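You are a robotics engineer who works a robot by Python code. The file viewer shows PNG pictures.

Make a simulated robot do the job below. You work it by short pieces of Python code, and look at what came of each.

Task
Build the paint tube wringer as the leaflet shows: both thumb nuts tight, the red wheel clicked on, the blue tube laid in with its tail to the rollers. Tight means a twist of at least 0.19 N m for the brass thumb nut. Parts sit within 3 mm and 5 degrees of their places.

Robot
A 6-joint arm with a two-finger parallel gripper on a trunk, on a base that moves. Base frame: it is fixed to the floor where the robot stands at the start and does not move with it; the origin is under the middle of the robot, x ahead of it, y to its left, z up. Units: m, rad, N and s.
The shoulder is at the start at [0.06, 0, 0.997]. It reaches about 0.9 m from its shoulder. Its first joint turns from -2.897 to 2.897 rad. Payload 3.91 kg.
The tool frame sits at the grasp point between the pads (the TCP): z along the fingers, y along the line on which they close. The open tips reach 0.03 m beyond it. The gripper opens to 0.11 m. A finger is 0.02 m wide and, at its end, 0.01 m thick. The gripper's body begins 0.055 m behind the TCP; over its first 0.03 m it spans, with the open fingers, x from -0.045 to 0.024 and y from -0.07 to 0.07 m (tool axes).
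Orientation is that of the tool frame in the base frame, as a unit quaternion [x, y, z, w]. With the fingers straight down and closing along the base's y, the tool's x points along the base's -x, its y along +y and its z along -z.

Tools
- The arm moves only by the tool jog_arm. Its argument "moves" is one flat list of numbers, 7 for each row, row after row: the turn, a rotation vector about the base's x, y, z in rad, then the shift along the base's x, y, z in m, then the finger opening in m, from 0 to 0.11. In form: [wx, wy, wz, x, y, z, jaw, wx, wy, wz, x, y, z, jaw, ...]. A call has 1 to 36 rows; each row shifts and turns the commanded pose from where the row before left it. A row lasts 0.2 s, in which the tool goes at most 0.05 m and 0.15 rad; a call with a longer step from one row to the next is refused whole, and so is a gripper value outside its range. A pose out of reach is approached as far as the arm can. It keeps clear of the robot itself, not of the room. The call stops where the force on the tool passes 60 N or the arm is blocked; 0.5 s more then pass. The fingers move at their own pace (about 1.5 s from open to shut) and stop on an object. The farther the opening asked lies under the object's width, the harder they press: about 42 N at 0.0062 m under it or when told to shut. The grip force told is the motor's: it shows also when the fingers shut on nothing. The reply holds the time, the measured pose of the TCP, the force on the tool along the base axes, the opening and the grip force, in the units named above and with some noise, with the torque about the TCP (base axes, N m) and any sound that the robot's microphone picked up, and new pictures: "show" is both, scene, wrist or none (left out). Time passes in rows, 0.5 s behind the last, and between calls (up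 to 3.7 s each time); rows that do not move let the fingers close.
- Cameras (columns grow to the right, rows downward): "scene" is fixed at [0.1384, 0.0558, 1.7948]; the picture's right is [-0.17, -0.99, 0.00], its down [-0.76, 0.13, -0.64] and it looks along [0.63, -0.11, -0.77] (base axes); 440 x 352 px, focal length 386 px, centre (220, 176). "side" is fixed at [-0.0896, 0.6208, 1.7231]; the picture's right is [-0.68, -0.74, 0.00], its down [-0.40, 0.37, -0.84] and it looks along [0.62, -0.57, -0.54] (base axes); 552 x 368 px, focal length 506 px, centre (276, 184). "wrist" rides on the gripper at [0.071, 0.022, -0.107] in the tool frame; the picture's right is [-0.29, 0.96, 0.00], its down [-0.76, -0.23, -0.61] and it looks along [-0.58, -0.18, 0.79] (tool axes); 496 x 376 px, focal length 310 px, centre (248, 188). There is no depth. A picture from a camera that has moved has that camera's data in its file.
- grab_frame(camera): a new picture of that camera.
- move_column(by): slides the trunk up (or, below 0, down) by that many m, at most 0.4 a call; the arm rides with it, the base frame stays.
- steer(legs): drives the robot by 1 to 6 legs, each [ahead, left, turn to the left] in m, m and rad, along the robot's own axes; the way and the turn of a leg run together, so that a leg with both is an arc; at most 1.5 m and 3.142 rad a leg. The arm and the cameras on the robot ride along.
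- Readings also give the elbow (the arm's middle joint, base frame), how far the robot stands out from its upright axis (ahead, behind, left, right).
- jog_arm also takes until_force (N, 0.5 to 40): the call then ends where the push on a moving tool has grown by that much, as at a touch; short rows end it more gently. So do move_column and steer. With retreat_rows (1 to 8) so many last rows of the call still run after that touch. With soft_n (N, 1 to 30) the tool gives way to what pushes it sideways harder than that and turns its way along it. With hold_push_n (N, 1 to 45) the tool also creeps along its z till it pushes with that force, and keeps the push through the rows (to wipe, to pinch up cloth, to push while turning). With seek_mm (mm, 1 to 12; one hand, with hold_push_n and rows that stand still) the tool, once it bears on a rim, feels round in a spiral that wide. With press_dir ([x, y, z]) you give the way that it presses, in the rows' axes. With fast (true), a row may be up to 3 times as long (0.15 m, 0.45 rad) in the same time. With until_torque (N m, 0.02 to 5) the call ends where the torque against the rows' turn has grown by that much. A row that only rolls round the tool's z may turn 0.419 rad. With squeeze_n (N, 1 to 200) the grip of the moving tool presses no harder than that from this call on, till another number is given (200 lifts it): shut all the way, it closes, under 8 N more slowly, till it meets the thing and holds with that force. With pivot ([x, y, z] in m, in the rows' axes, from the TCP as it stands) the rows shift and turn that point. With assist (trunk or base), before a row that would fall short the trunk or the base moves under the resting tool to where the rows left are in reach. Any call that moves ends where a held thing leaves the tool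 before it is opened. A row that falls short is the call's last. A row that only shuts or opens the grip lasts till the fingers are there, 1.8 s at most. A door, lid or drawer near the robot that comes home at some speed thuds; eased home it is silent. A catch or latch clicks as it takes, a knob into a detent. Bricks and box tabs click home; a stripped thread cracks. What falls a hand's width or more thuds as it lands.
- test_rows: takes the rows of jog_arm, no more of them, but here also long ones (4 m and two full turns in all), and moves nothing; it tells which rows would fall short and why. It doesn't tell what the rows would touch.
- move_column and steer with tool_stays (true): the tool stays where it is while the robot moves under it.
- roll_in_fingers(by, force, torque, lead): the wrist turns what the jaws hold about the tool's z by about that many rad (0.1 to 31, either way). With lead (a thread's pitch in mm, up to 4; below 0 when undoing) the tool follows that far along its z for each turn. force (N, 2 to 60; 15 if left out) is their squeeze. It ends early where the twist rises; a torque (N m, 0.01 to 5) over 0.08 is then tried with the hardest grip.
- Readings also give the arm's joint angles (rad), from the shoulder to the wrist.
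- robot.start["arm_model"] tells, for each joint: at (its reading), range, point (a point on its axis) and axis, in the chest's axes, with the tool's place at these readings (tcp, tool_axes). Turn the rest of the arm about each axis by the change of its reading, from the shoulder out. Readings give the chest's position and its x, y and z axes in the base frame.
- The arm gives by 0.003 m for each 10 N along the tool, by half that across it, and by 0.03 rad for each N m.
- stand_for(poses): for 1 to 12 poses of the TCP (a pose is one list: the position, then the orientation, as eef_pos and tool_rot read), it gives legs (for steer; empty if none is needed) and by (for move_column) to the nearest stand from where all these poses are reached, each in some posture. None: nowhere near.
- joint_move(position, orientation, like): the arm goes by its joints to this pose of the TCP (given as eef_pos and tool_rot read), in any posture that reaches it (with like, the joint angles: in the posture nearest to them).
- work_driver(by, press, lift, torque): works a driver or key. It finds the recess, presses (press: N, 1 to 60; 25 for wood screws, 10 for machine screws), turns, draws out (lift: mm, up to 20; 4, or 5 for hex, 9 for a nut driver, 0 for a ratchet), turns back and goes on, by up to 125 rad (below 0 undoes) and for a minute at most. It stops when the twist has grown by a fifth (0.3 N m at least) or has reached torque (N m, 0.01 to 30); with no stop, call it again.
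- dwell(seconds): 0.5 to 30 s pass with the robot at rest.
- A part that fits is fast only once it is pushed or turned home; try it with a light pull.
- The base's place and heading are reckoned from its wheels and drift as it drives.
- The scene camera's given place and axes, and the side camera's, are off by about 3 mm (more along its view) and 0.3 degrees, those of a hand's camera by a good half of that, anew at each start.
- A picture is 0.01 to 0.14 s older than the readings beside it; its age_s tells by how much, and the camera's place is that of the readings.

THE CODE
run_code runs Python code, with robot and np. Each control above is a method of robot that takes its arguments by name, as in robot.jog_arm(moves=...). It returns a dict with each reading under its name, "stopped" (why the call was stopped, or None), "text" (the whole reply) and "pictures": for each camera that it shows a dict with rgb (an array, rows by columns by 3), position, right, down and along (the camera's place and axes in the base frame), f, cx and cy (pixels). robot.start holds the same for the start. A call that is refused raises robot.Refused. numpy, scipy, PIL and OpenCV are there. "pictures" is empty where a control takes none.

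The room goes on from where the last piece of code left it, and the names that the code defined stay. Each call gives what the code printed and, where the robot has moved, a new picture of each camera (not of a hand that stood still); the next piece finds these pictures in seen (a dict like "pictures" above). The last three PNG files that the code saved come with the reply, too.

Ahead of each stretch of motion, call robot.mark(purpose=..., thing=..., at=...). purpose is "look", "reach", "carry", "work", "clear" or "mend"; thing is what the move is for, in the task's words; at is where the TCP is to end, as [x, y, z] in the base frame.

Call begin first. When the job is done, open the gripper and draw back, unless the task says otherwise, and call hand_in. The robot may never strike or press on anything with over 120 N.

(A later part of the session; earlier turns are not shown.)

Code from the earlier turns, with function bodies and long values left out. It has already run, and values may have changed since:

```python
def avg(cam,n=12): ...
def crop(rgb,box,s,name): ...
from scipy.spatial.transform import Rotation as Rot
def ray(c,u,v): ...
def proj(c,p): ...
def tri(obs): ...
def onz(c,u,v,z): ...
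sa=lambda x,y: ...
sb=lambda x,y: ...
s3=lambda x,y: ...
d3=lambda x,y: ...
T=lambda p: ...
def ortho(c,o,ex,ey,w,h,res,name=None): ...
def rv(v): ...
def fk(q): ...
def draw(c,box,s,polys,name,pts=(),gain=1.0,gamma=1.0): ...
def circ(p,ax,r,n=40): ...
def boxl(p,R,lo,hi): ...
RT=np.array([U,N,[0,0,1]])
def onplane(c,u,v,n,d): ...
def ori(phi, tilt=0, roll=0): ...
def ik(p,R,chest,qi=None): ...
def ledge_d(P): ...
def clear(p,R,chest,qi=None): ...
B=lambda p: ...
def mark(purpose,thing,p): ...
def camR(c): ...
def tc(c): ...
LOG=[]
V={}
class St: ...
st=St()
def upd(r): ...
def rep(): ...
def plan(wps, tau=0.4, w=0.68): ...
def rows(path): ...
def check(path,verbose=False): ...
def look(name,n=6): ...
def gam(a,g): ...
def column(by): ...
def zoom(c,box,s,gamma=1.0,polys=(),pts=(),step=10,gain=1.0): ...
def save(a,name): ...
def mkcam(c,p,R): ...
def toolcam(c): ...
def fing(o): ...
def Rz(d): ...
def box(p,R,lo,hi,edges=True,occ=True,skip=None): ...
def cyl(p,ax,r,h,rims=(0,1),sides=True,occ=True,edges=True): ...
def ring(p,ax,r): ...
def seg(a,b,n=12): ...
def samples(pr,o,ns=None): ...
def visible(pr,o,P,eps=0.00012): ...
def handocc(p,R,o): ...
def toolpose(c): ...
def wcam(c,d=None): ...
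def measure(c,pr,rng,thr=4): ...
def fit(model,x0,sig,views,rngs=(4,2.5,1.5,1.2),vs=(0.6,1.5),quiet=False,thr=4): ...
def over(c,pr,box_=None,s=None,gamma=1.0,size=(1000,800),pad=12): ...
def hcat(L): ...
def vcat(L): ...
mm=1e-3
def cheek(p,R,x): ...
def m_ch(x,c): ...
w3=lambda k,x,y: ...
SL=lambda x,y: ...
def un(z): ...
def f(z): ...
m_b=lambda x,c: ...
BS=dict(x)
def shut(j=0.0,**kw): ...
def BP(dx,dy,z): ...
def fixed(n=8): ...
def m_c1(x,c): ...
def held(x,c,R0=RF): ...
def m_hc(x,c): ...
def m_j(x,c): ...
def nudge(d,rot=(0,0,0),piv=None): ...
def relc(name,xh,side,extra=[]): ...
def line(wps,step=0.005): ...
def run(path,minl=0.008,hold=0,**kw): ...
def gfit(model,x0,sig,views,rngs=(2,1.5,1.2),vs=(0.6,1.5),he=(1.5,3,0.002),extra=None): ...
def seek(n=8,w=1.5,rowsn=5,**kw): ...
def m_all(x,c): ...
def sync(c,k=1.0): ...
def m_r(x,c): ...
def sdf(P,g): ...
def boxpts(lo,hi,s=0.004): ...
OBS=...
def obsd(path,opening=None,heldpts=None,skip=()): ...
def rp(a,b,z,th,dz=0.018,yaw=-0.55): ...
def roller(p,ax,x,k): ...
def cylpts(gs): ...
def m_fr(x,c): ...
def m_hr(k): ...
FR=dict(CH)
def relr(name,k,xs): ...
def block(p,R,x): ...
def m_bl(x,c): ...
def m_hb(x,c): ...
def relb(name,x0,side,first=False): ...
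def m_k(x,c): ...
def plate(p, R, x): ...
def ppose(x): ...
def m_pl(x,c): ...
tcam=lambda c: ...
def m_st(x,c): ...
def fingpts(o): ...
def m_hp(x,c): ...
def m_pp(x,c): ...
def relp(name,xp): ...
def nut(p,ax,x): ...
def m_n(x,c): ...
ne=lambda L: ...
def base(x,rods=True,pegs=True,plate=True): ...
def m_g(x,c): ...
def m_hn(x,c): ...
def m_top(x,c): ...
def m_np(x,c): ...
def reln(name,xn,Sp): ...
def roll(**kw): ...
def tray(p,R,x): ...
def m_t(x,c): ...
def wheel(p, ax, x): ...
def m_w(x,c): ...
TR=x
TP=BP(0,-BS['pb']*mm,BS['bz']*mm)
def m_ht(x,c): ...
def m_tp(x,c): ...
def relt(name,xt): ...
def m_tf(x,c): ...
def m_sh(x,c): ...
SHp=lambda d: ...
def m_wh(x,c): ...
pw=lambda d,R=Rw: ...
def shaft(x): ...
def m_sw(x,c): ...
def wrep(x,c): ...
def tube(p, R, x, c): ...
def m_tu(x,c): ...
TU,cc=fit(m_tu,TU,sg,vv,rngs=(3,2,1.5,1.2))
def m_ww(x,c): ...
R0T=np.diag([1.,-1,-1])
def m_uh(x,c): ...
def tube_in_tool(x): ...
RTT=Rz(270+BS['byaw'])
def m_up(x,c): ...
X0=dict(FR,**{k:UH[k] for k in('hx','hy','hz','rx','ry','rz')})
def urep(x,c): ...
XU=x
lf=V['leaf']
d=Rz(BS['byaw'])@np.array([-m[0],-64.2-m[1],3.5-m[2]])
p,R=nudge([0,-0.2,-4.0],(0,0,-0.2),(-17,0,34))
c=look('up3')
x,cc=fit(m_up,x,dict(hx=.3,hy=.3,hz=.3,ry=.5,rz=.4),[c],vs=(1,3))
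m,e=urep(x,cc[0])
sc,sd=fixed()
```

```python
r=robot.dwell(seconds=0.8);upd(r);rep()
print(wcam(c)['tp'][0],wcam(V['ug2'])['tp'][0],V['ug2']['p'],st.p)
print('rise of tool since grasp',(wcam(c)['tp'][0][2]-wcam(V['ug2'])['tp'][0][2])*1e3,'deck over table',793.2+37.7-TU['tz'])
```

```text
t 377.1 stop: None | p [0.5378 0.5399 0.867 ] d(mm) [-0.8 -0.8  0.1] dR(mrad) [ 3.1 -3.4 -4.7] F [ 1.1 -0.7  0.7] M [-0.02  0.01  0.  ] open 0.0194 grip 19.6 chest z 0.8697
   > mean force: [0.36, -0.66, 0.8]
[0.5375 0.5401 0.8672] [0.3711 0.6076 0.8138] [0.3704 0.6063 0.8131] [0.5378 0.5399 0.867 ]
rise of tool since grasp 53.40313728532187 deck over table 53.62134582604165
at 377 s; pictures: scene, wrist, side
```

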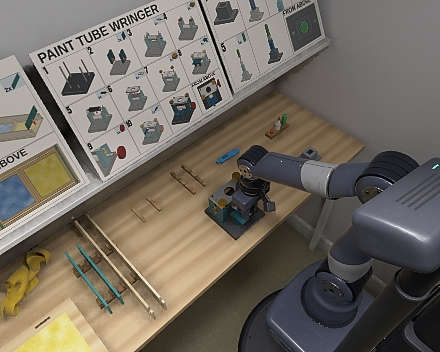

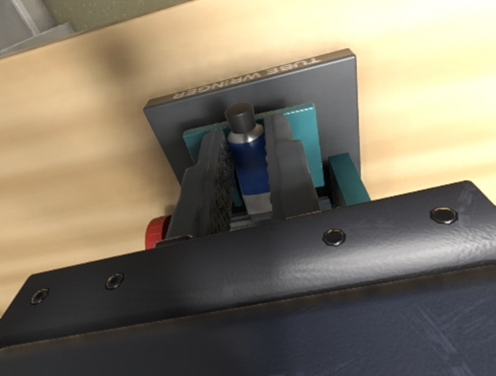

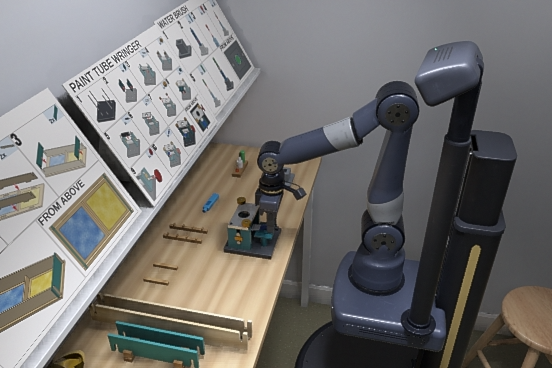

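```python
p,R=nudge([0.1,-0.3,-2.5])
run(line([(p,R)],0.0007),until_force=3,hold=2)
c=look('up4')
x,cc=fit(m_up,x,dict(hx=.3,hy=.3,hz=.3,ry=.5,rz=.4),[c],vs=(1,3));m,e=urep(x,cc[0])
```

```text
rows 4 ikerr 0.0000 ledge 0.138 body 0.142 wall 0.341 tip 0.0574 q [-0.09  0.11  0.    1.88 -0.    1.14  0.04]
t 378.2 stop: stopped in row 3: the force on the tool changed by as much as was asked; the commanded pose now lies on the row's line, as far along as the tool got | p [0.5363 0.5407 0.8689] d(mm) [-2.3  0.   2. ] dR(mrad) [ 3.1 -3.4 -4.7] F [ 0.2 -0.3  1.1] M [-0.02  0.    0.04] open 0.0194 grip 20.0 chest z 0.8696
   > joints allow a turn about the tool's z of: [2.967, -2.967]
   > stopped in row 3: the force on the tool changed by as much as was asked; the commanded pose now lies on the row's line, as far along as the tool got
up4 cam in cmd frame [ 0.0726  0.0234 -0.108 ] in read frame [ 0.0725  0.0204 -0.1063] [-0.294   0.9557  0.002  -0.7575 -0.2317 -0.6104 -0.5829 -0.1809  0.7921]
hx=-55.91(0.20) hy=-1.74(0.21) hz=34.67(0.22) ry=-0.80(0.21) rz=-2.02(0.17) | n [359] rms 0.22
   view corr [[0.7, 0.4, -0.5, 1.6, 1.4, 2.1]]
tail [ -0.94 -25.01   3.64] mid [ -0.54 -63.51   3.71] rot [-0.11 -0.1   0.6 ] tips over deck 5.6 tool-cmd [-1.55 -0.35  1.57]
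at 378 s; pictures: scene, wrist, side
```

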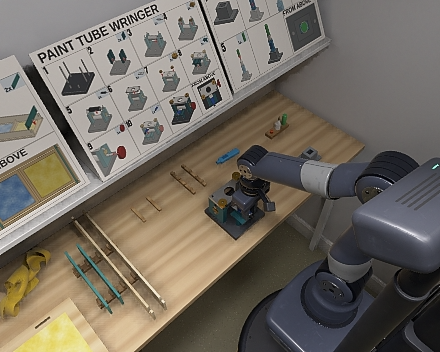

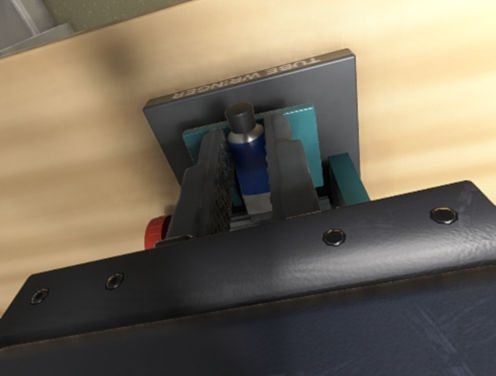

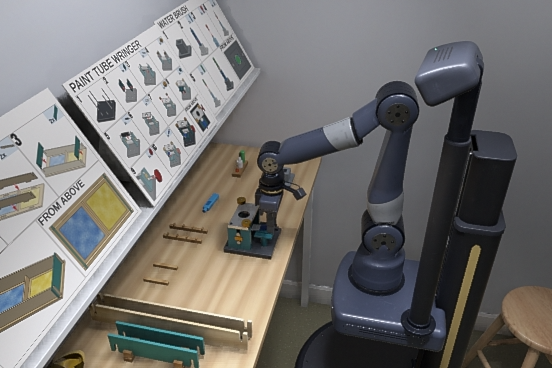

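```python
mark('clear','blue tube',st.cp+[0,-0.01,0.05])
shut(0.028)
c=look('ur')
def m_uf(x,c):
    p=BP(x['ux']*mm,x['uy']*mm,0.7932+0.0377+x['uz']*mm);R=RTT@rv(np.radians([x['urx'],x['ury'],x['urz']]));p=p-R[:,0]*0.0385
    return m_top(x,c)+tray(TP+np.array([x['tx'],x['ty'],x['tz_']])*mm,Rz(BS['byaw']+x['tr']),TR)+ne(OBS['wheel'])+tube(p,R,TU,c)+[box(p,R,[0.002,-.011,0],[.03,.011,.0008],edges=False),box(p,R,[0.025,-.008,0],[.062,.008,.005],edges=False)]
UF=dict(FR,ux=-0.5,uy=-63.6,uz=0.5,urx=0,ury=0,urz=0.5,tx=0,ty=0,tz_=0,tr=0)
SF=dict(ux=1.5,uy=1.5,uz=1.5,urx=2,ury=2,urz=2,tx=.4,ty=.4,tz_=.4,tr=.5)
x,cc=fit(m_uf,UF,SF,[c],vs=(1,3))
save(hcat([zoom(c,(130,40,390,260),3,step=50,gamma=.7),over(cc[0],m_uf(x,cc[0]),(130,40,390,260),3,gamma=.7)]),'a.png')
```

```text
t 378.8 stop: None | p [0.5367 0.541  0.8688] d(mm) [-1.9  0.3  1.9] dR(mrad) [ 3.1 -3.4 -4.7] F [-0.4 -0.4  0.9] M [0.03 0.03 0.01] open 0.0276 grip 0.2 chest z 0.8696
   > mean force: [-0.48, -0.22, 0.8]
   > joints allow a turn about the tool's z of: [2.967, -2.967]
ur cam in cmd frame [ 0.0721  0.0227 -0.1067] in read frame [ 0.0723  0.0201 -0.1051] [-0.2945  0.9556  0.002  -0.7569 -0.2319 -0.6109 -0.5834 -0.1814  0.7917]
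ux=-0.56(0.16) uy=-63.08(0.32) uz=2.53(0.45) urx=0.20(0.91) ury=-0.01(0.26) urz=-0.00(0.19) tx=-0.17(0.14) ty=-0.34(0.16) tz_=0.19(0.30) tr=-0.88(0.13) | n [437] rms 0.19
   view corr [[0.3, 0.5, 0.2, -1.4, 0.4, 2.0]]
at 379 s; pictures: scene, wrist, side, a.png
```

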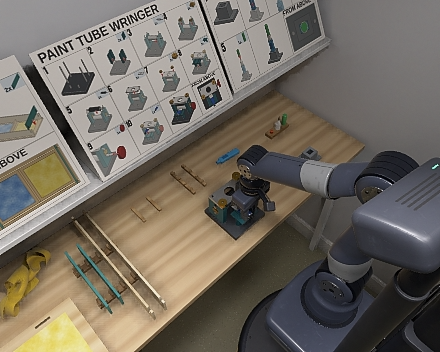

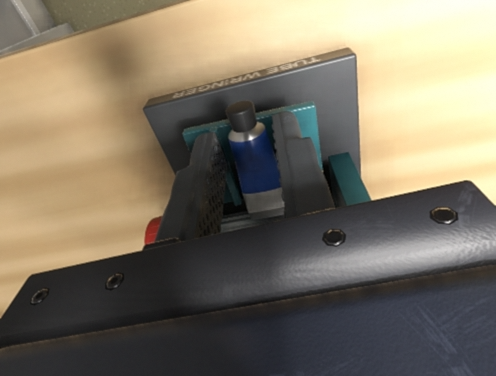

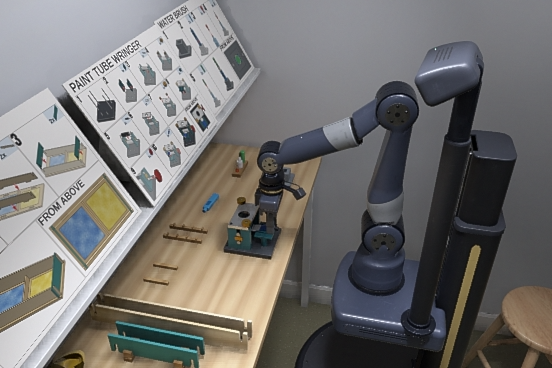

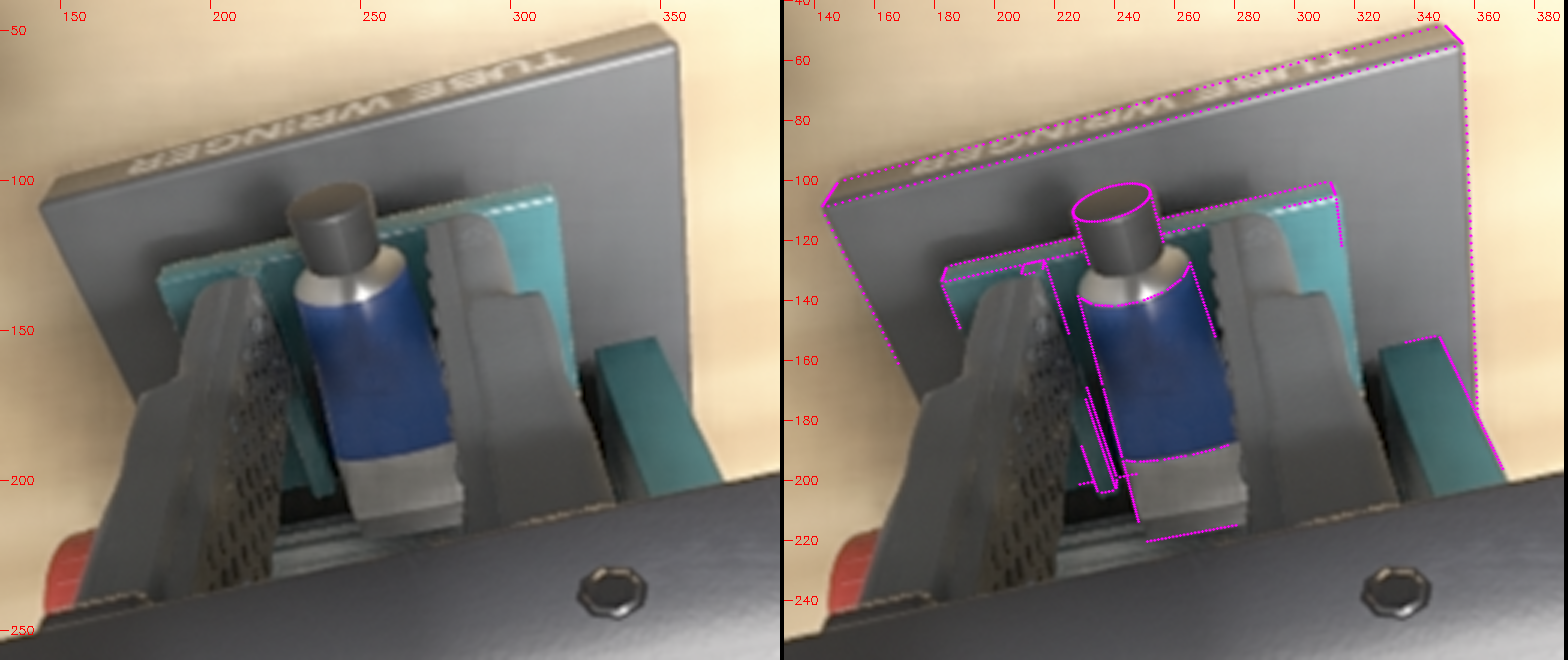

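```python
sc,sd=fixed(20)
x1,cc1=fit(m_uf,x,SF,[c,sd],vs=(1,3),rngs=(2,1.5,1.2))
x2,cc2=fit(m_uf,dict(x,uz=0.3,uy=-62),dict(SF,uz=0.01),[c],vs=(1.5,4),rngs=(2,1.5,1.2))
x3,cc3=fit(m_uf,dict(x,uz=0.3),dict(uy=2,uz=1,ty=.4),[sd],rngs=(1.5,1.2,1))
save(hcat([zoom(sd,(235,210,290,255),14,gamma=.7),over(cc1[1],m_uf(x1,cc1[1]),(235,210,290,255),14,gamma=.7)]),'a.png')
save(hcat([over(cc2[0],m_uf(x2,cc2[0]),(170,90,330,230),5,gamma=.7),over(cc1[0],m_uf(x1,cc1[0]),(170,90,330,230),5,gamma=.7)]),'b.png')
```

```text
ux=-0.53(0.16) uy=-62.90(0.28) uz=2.27(0.40) urx=0.41(0.85) ury=0.13(0.25) urz=-0.02(0.18) tx=-0.25(0.14) ty=-0.46(0.15) tz_=0.42(0.29) tr=-0.95(0.12) | n [440, 272] rms 0.24
   view corr [[0.3, 0.5, 0.2, -1.2, 0.1, 1.6], [1.9, 2.7, -3.1, -1.9, -0.9, -0.5]]
ux=-0.09(0.15) uy=-61.48(0.13) uz=0.30(0.01) urx=0.34(0.85) ury=0.73(0.23) urz=-0.24(0.20) tx=-0.40(0.14) ty=-0.55(0.17) tz_=0.70(0.31) tr=-1.00(0.12) | n [444] rms 0.19
   view corr [[0.4, 0.6, 0.0, -2.8, 1.0, 2.1]]
uy=-61.73(0.50) uz=0.58(0.60) ty=-0.39(0.34) | n [270] rms 0.25
   view corr [[3.0, 1.5, -3.8, -0.2, -0.2, -0.5]]
at 379 s; pictures: a.png, b.png
```

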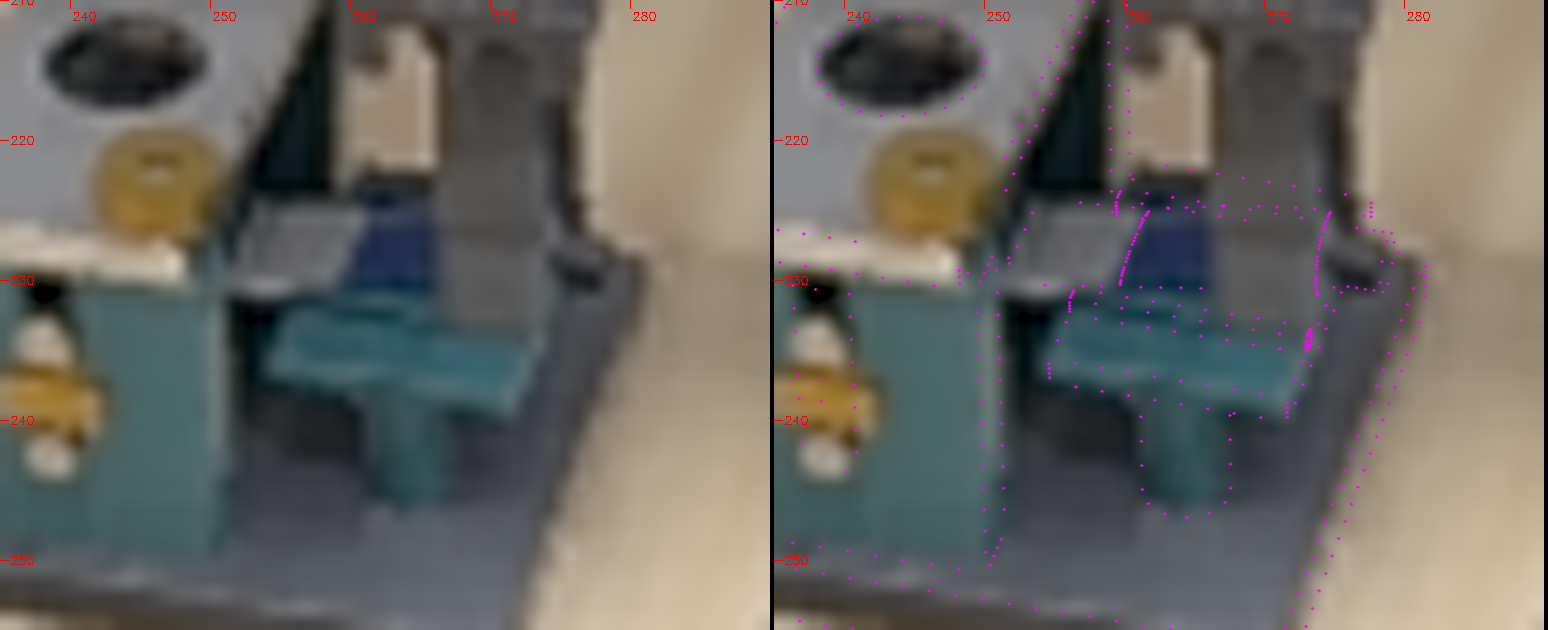

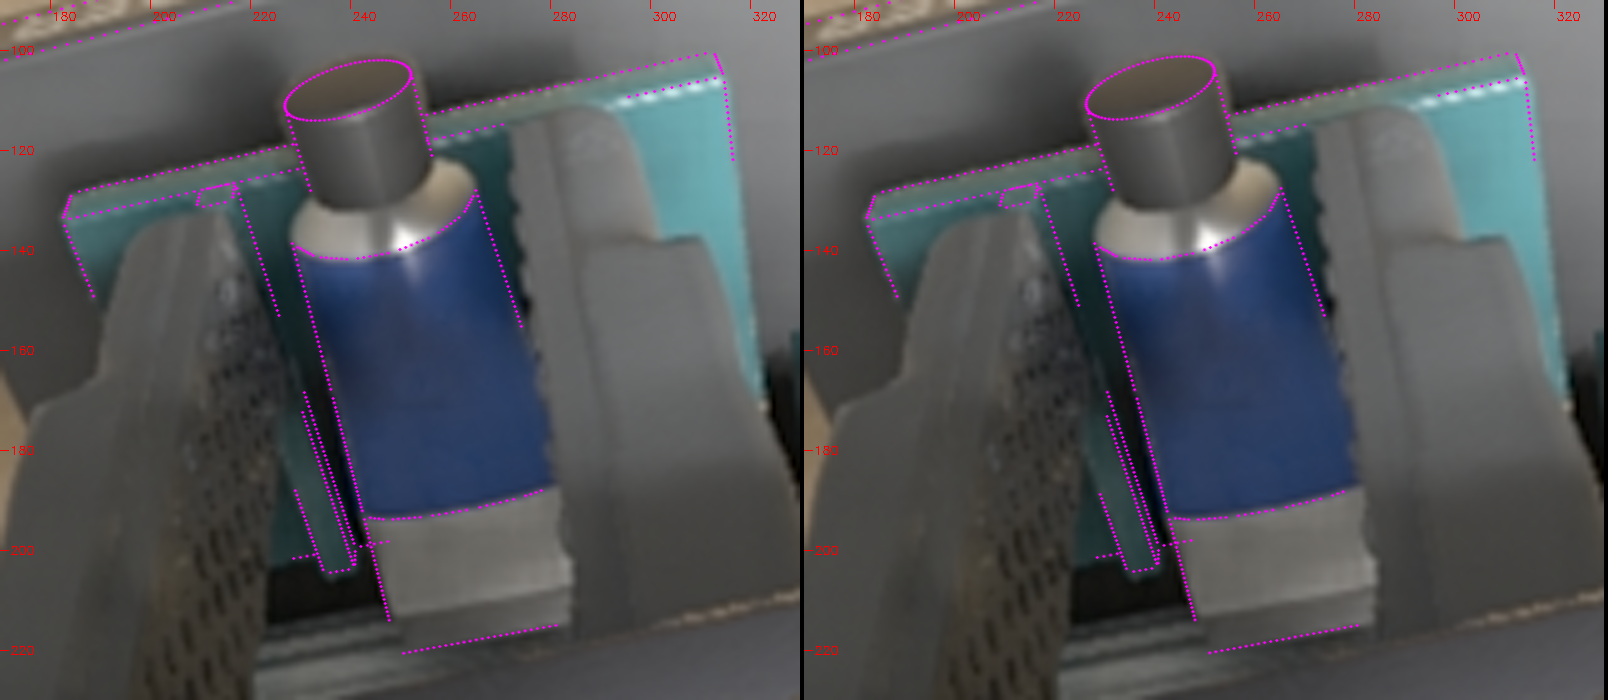

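```python
REF=fit(m_uf,x1,SF,[V['ur']],vs=(1,3),rngs=(2,1.5,1.2),quiet=True)[1][0]['tp']
p,R=nudge([0.2,-2.7,1.2])
mark('work','blue tube',p)
shut(0.0,squeeze_n=20)
run(line([(st.cp+np.array([0,-0.3,1.2])*mm,None),(p,R)],0.0013))
c=look('us')
xh,cc=fit(m_up,dict(XU,hz=35.5),dict(hx=1,hy=1,hz=.7,ry=.7,rz=1),[c],vs=(1,3));m,e=urep(xh,cc[0])
xs,cs=fit(m_uf,dict(x1,uy=m[1],uz=m[2],ux=m[0]),SF,[c],vs=(1,3),rngs=(2,1.5,1.2))
tipm=lambda tp:tp[0]+tp[1]@[0,0,0.034]
print('tip moved',(tipm(cs[0]['tp'])-tipm(REF))*1e3)
save(hcat([zoom(V['ur'],(170,90,330,230),5,gamma=.7),zoom(c,(170,90,330,230),5,gamma=.7)]),'a.png')
```

```text
t 379.9 stop: None | p [0.5382 0.5402 0.8678] d(mm) [-0.4 -0.5  0.9] dR(mrad) [ 0.6 -4.8 -4.7] F [ 0.  -0.1  1.8] M [ 0.01 -0.04 -0.01] open 0.0196 grip 20.0 chest z 0.8696
   > mean force: [-0.35, 0.05, 0.88]
   > joints allow a turn about the tool's z of: [2.967, -2.967]
rows 3 ikerr 0.0000 ledge 0.138 body 0.146 wall 0.342 tip 0.0611 q [-0.09  0.1   0.    1.88 -0.    1.15  0.04]
t 380.8 stop: None | p [0.5373 0.5372 0.8676] d(mm) [-1.5 -0.8 -0.5] dR(mrad) [ 3.1 -3.4 -4.7] F [-1.2  0.1 -0.3] M [-0.01  0.03  0.01] open 0.0196 grip 19.9 chest z 0.8696
   > joints allow a turn about the tool's z of: [2.967, -2.967]
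us cam in cmd frame [ 0.0719  0.0219 -0.1068] in read frame [ 0.0709  0.0196 -0.1076] [-0.2948  0.9555  0.0034 -0.7576 -0.2317 -0.6101 -0.5823 -0.1825  0.7923]
hx=-56.10(0.29) hy=-1.98(0.25) hz=35.57(0.34) ry=-1.19(0.26) rz=-2.40(0.20) | n [358] rms 0.21
   view corr [[-0.6, 0.9, 0.8, 1.3, 0.4, 0.6]]
tail [ -0.35 -27.06   3.3 ] mid [ -0.28 -65.55   3.65] rot [-0.53 -0.19  0.11] tips over deck 6.2 tool-cmd [-1.58  0.11  0.96]
ux=0.28(0.19) uy=-66.49(0.36) uz=3.68(0.51) urx=-0.09(1.38) ury=-0.19(0.31) urz=-0.54(0.25) tx=-0.07(0.18) ty=-0.66(0.20) tz_=0.22(0.35) tr=-0.82(0.16) | n [361] rms 0.23
   view corr [[-0.1, -0.4, 1.0, 3.2, 4.8, 0.2]]
tip moved [ 0.3112 -3.9367  0.9607]
at 381 s; pictures: scene, wrist, side, a.png
```

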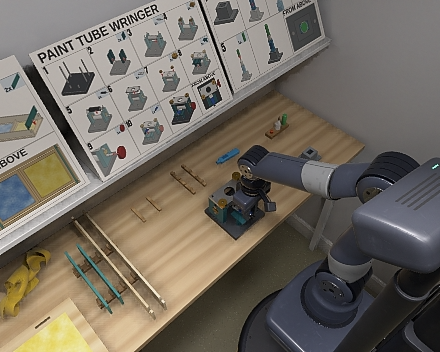

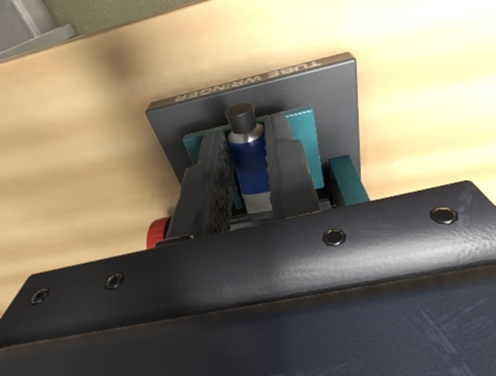

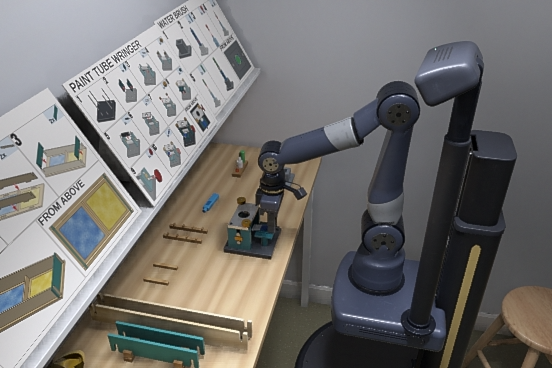

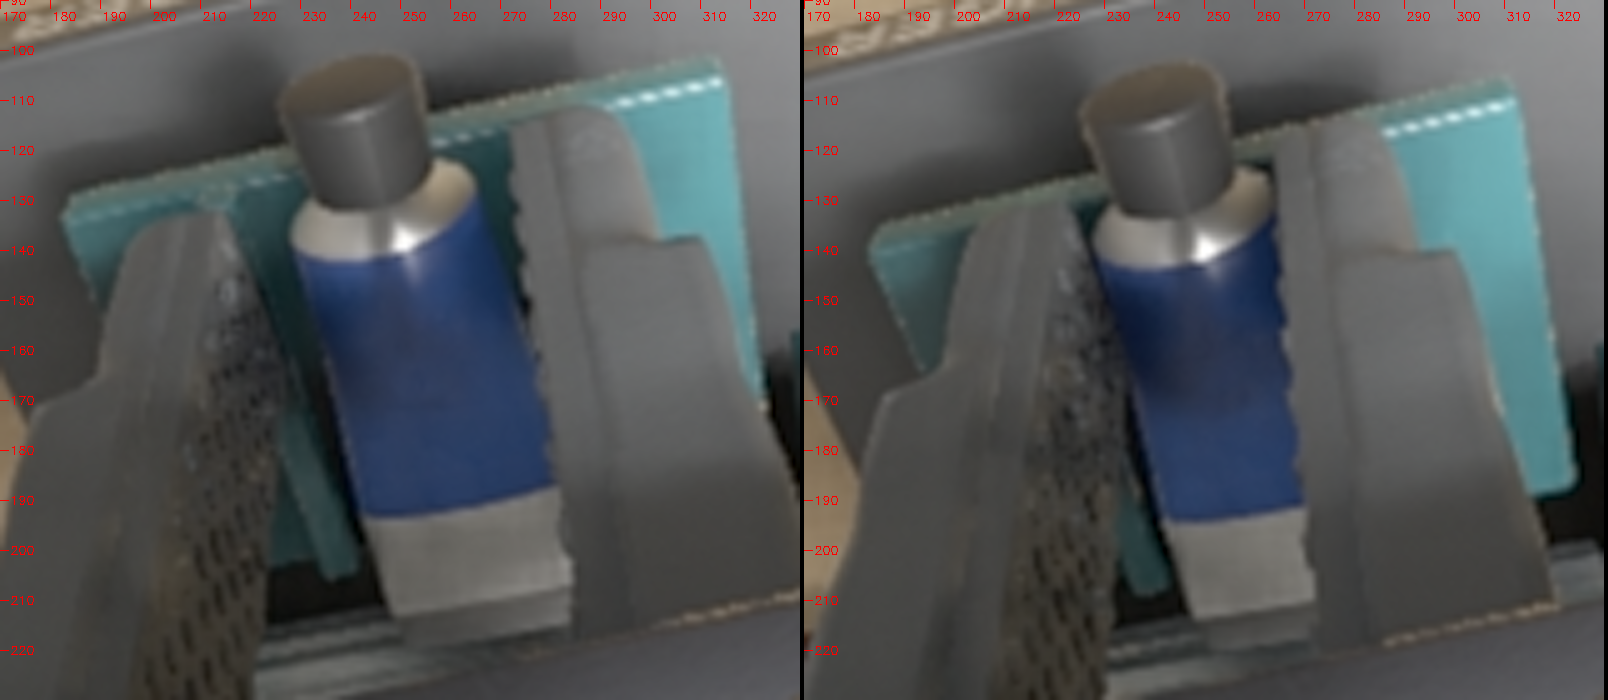

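```python
p,R=nudge([0,0.1,-1.1])
run(line([(p,R)],0.0006),until_force=3)
mark('clear','blue tube',st.cp+[0,-0.004,0.035])
shut(0.029)
ca=look('ur2')
run(plan([(st.cp+[0,0,0.018],None,None,0.05),(st.cp+[0,-0.004,0.035],None,0.045,0.07)]))
cb=look('ur3');sc,sd=fixed(20)
SF2=dict(SF,tz_=1.5,ty=.7)
xa,cs=fit(m_uf,dict(xs,uz=1.5,uy=-65),SF2,[ca,cb],vs=(1,3),rngs=(3,2,1.5,1.2))
xb,cs2=fit(m_uf,xa,SF2,[ca,cb,sd],vs=(1,3),rngs=(1.5,1.2))
xc,cs3=fit(m_uf,xa,dict(uy=2,uz=1,ty=.7),[sd],rngs=(1.5,1.2,1))
save(hcat([zoom(cb,(140,30,380,240),4,gamma=.7),over(cs[1],m_uf(xa,cs[1]),(140,30,380,240),4,gamma=.7)]),'a.png')
save(hcat([zoom(sd,(235,210,290,255),14,gamma=.7),over(cs2[2],m_uf(xb,cs2[2]),(235,210,290,255),14,gamma=.7)]),'b.png')
```

```text
rows 2 ikerr 0.0000 ledge 0.140 body 0.145 wall 0.344 tip 0.0600 q [-0.09  0.1   0.    1.88 -0.    1.15  0.04]
t 381.5 stop: None | p [0.5369 0.5373 0.8674] d(mm) [-1.9 -0.7  0.4] dR(mrad) [ 3.1 -3.4 -4.7] F [ 0.2 -0.4 -0.3] M [-0.06 -0.03  0.03] open 0.0196 grip 19.9 chest z 0.8697
   > joints allow a turn about the tool's z of: [2.967, -2.967]
t 382.0 stop: None | p [0.5371 0.5369 0.8672] d(mm) [-1.7 -1.1  0.2] dR(mrad) [ 0.6 -4.8 -4.7] F [-0.4  0.   0.6] M [-0.01 -0.04  0.01] open 0.0286 grip 0.1 chest z 0.8697
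   > mean force: [0.37, 0.04, -0.11]
   > joints allow a turn about the tool's z of: [2.967, -2.967]
ur2 cam in cmd frame [ 0.0723  0.0221 -0.1074] in read frame [ 0.0713  0.0195 -0.1073] [-0.2948  0.9555  0.0042 -0.7579 -0.2313 -0.61   -0.582  -0.1831  0.7924]
rows 6 ikerr 0.0000 ledge 0.139 body 0.147 wall 0.344 tip 0.0619 q [-0.1   0.05  0.    1.82 -0.    1.26  0.04]
t 383.5 stop: None | p [0.5373 0.5344 0.9029] d(mm) [-1.5  0.4  0.9] dR(mrad) [ 2.5 -5.3 -4.7] F [0.3 0.6 0.3] M [-0.02  0.01 -0.02] open 0.0451 grip 0.1 chest z 0.8697
   > joints allow a turn about the tool's z of: [2.967, -2.967]
ur3 cam in cmd frame [ 0.0718  0.0229 -0.1077] in read frame [ 0.0721  0.0205 -0.1071] [-0.2926  0.9562  0.0047 -0.7588 -0.2292 -0.6096 -0.5819 -0.182   0.7927]
ux=-0.26(0.12) uy=-66.09(0.21) uz=3.38(0.32) urx=0.58(0.62) ury=-0.74(0.18) urz=0.03(0.13) tx=0.26(0.09) ty=-0.61(0.13) tz_=1.90(0.21) tr=0.29(0.08) | n [413, 702] rms 0.21
   view corr [[-0.2, 0.6, 0.9, -1.9, 1.2, 1.7], [0.5, 0.2, 0.1, -0.6, 0.5, -0.1]]
ux=-0.27(0.13) uy=-66.33(0.23) uz=4.20(0.39) urx=1.66(0.75) ury=-0.95(0.23) urz=0.23(0.15) tx=0.27(0.09) ty=-0.53(0.12) tz_=1.78(0.20) tr=0.24(0.09) | n [373, 706, 281] rms 0.23
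   view corr [[-0.1, 0.4, 0.8, 0.3, 1.2, 2.1], [0.5, 0.4, 0.1, -2.5, 0.5, -0.2], [0.7, 2.9, -2.2, -2.5, -1.1, -0.5]]
uy=-64.65(0.48) uz=2.36(0.60) ty=0.31(0.38) | n [280] rms 0.25
   view corr [[-0.7, 1.5, -0.9, -1.6, -0.9, -0.5]]
at 384 s; pictures: scene, wrist, side, a.png, b.png
```

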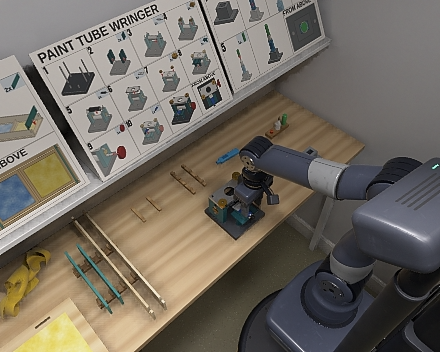

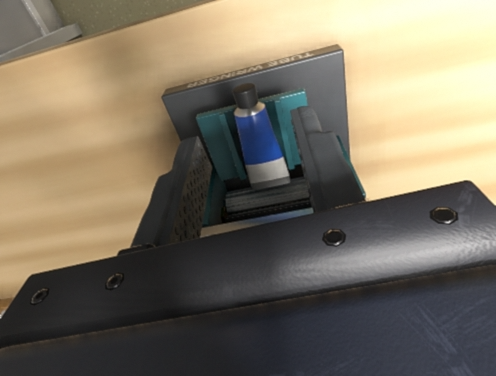

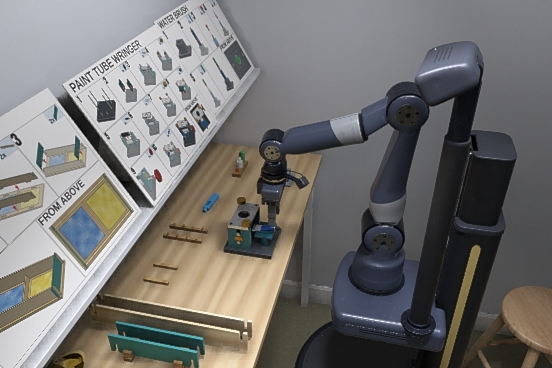

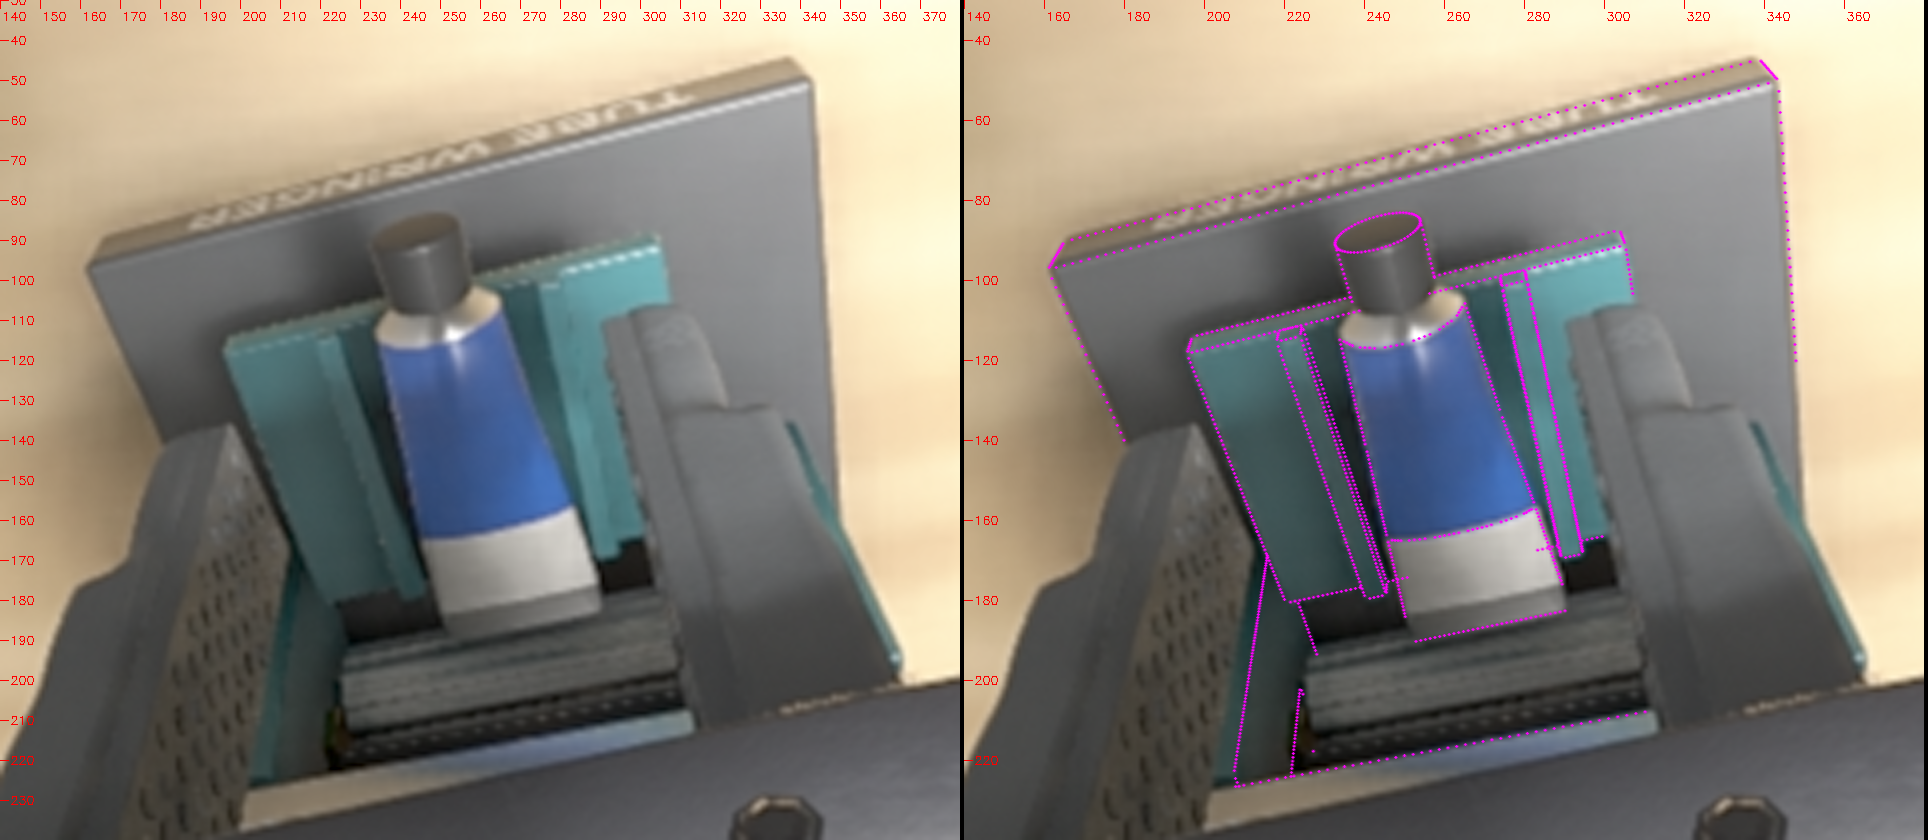

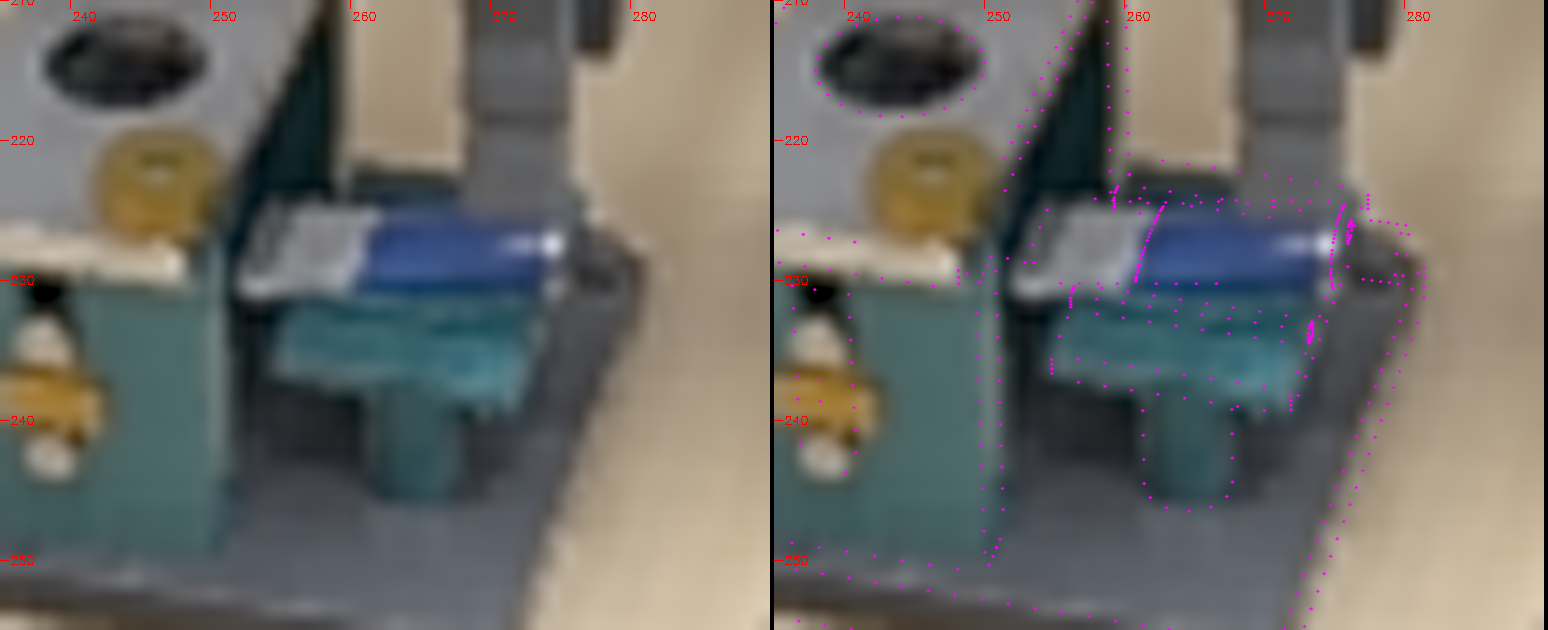

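```python
for p,R,r in LOG:
    if 330<r['clock']<345: print(r['clock'],np.round(RT@np.array(r['eef_pos']),4),r['opening'],r['force'],r['stopped'] and r['stopped'][:40])
print({k:round(float(v),2) for k,v in TR.items() if k not in FR or k in('a','b','z','yaw')})
def m_tt(x,c):
    return m_top(x,c)+tray(TP+np.array([x['tx'],x['ty'],x['tz_']])*mm,Rz(BS['byaw']+x['tr']),x)+ne(OBS['wheel'])
XT=dict(FR,**{k:TR[k] for k in('tl','tw','tt','th','rbx','rbw','rbh','lr','lo')},tx=0,ty=0,tz_=0,tr=0)
vs_=[V[k] for k in('wp','wp2','wp3','wr')]
xt,ct=fit(m_tt,XT,dict(tx=.5,ty=.5,tz_=1.5,tr=.7,th=2,tl=.5,tw=.5,lr=.4),vs_,vs=(1,3),rngs=(3,2,1.5,1.2),thr=2.5)
save(vcat([hcat([zoom(v,(50,0,190,120),6,gamma=.5) for v in ct[:2]]),hcat([over(v,m_tt(xt,v),(50,0,190,120),6,gamma=.5) for v in ct[:2]])]),'a.png')
save(hcat([zoom(V['ta'],(100,0,400,260),3,gamma=.7,step=50),zoom(V['tp'],(100,0,400,260),3,gamma=.7,step=50)]),'b.png')
```

```text
330.6 [0.9478 0.841  0.8507] 0.0849 [0.2, 0.6, 0.4] None
331.9 [0.9434 0.8498 0.8278] 0.0849 [-0.1, 1.1, -0.1] None
333.0 [0.9434 0.8495 0.828 ] 0.0671 [0.5, 0.3, 1.6] None
339.0 [0.5363 0.5429 0.8636] 0.0668 [-0.3, 0.1, -0.7] None
341.3 [0.537  0.5458 0.8436] 0.0668 [-1.3, -0.8, 2.5] stopped in row 8: the force on the tool 
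342.9 [0.5364 0.5457 0.8436] 0.0668 [-0.7, -1.1, 1.9] stopped in row 5: the force on the tool 
343.4 [0.5372 0.5456 0.8434] 0.0801 [-0.9, -0.2, 0.1] None
{'a': 937.59, 'b': 861.69, 'z': 777.38, 'yaw': 28.76, 'tl': 67.41, 'tw': 49.34, 'tt': 5.98, 'th': 31.72, 'rbx': 17.08, 'rbw': 3.68, 'rbh': 3.84, 'lr': 8.99, 'lo': -0.19}
tl=67.87(0.18) tw=50.61(0.39) th=30.38(1.21) lr=7.46(0.16) tx=-0.01(0.23) ty=-0.65(0.25) tz_=-0.75(1.20) tr=0.05(0.13) | n [163, 380, 387, 522] rms 0.26
   view corr [[1.2, 1.0, -1.2, -2.2, -2.8, 3.6], [1.5, 0.7, -0.5, -3.4, 1.0, 1.1], [-0.2, -0.0, -0.9, -0.2, -11.9, 10.0], [1.5, 0.5, 0.7, 2.2, -0.5, 4.4]]
at 384 s; pictures: a.png, b.png
```

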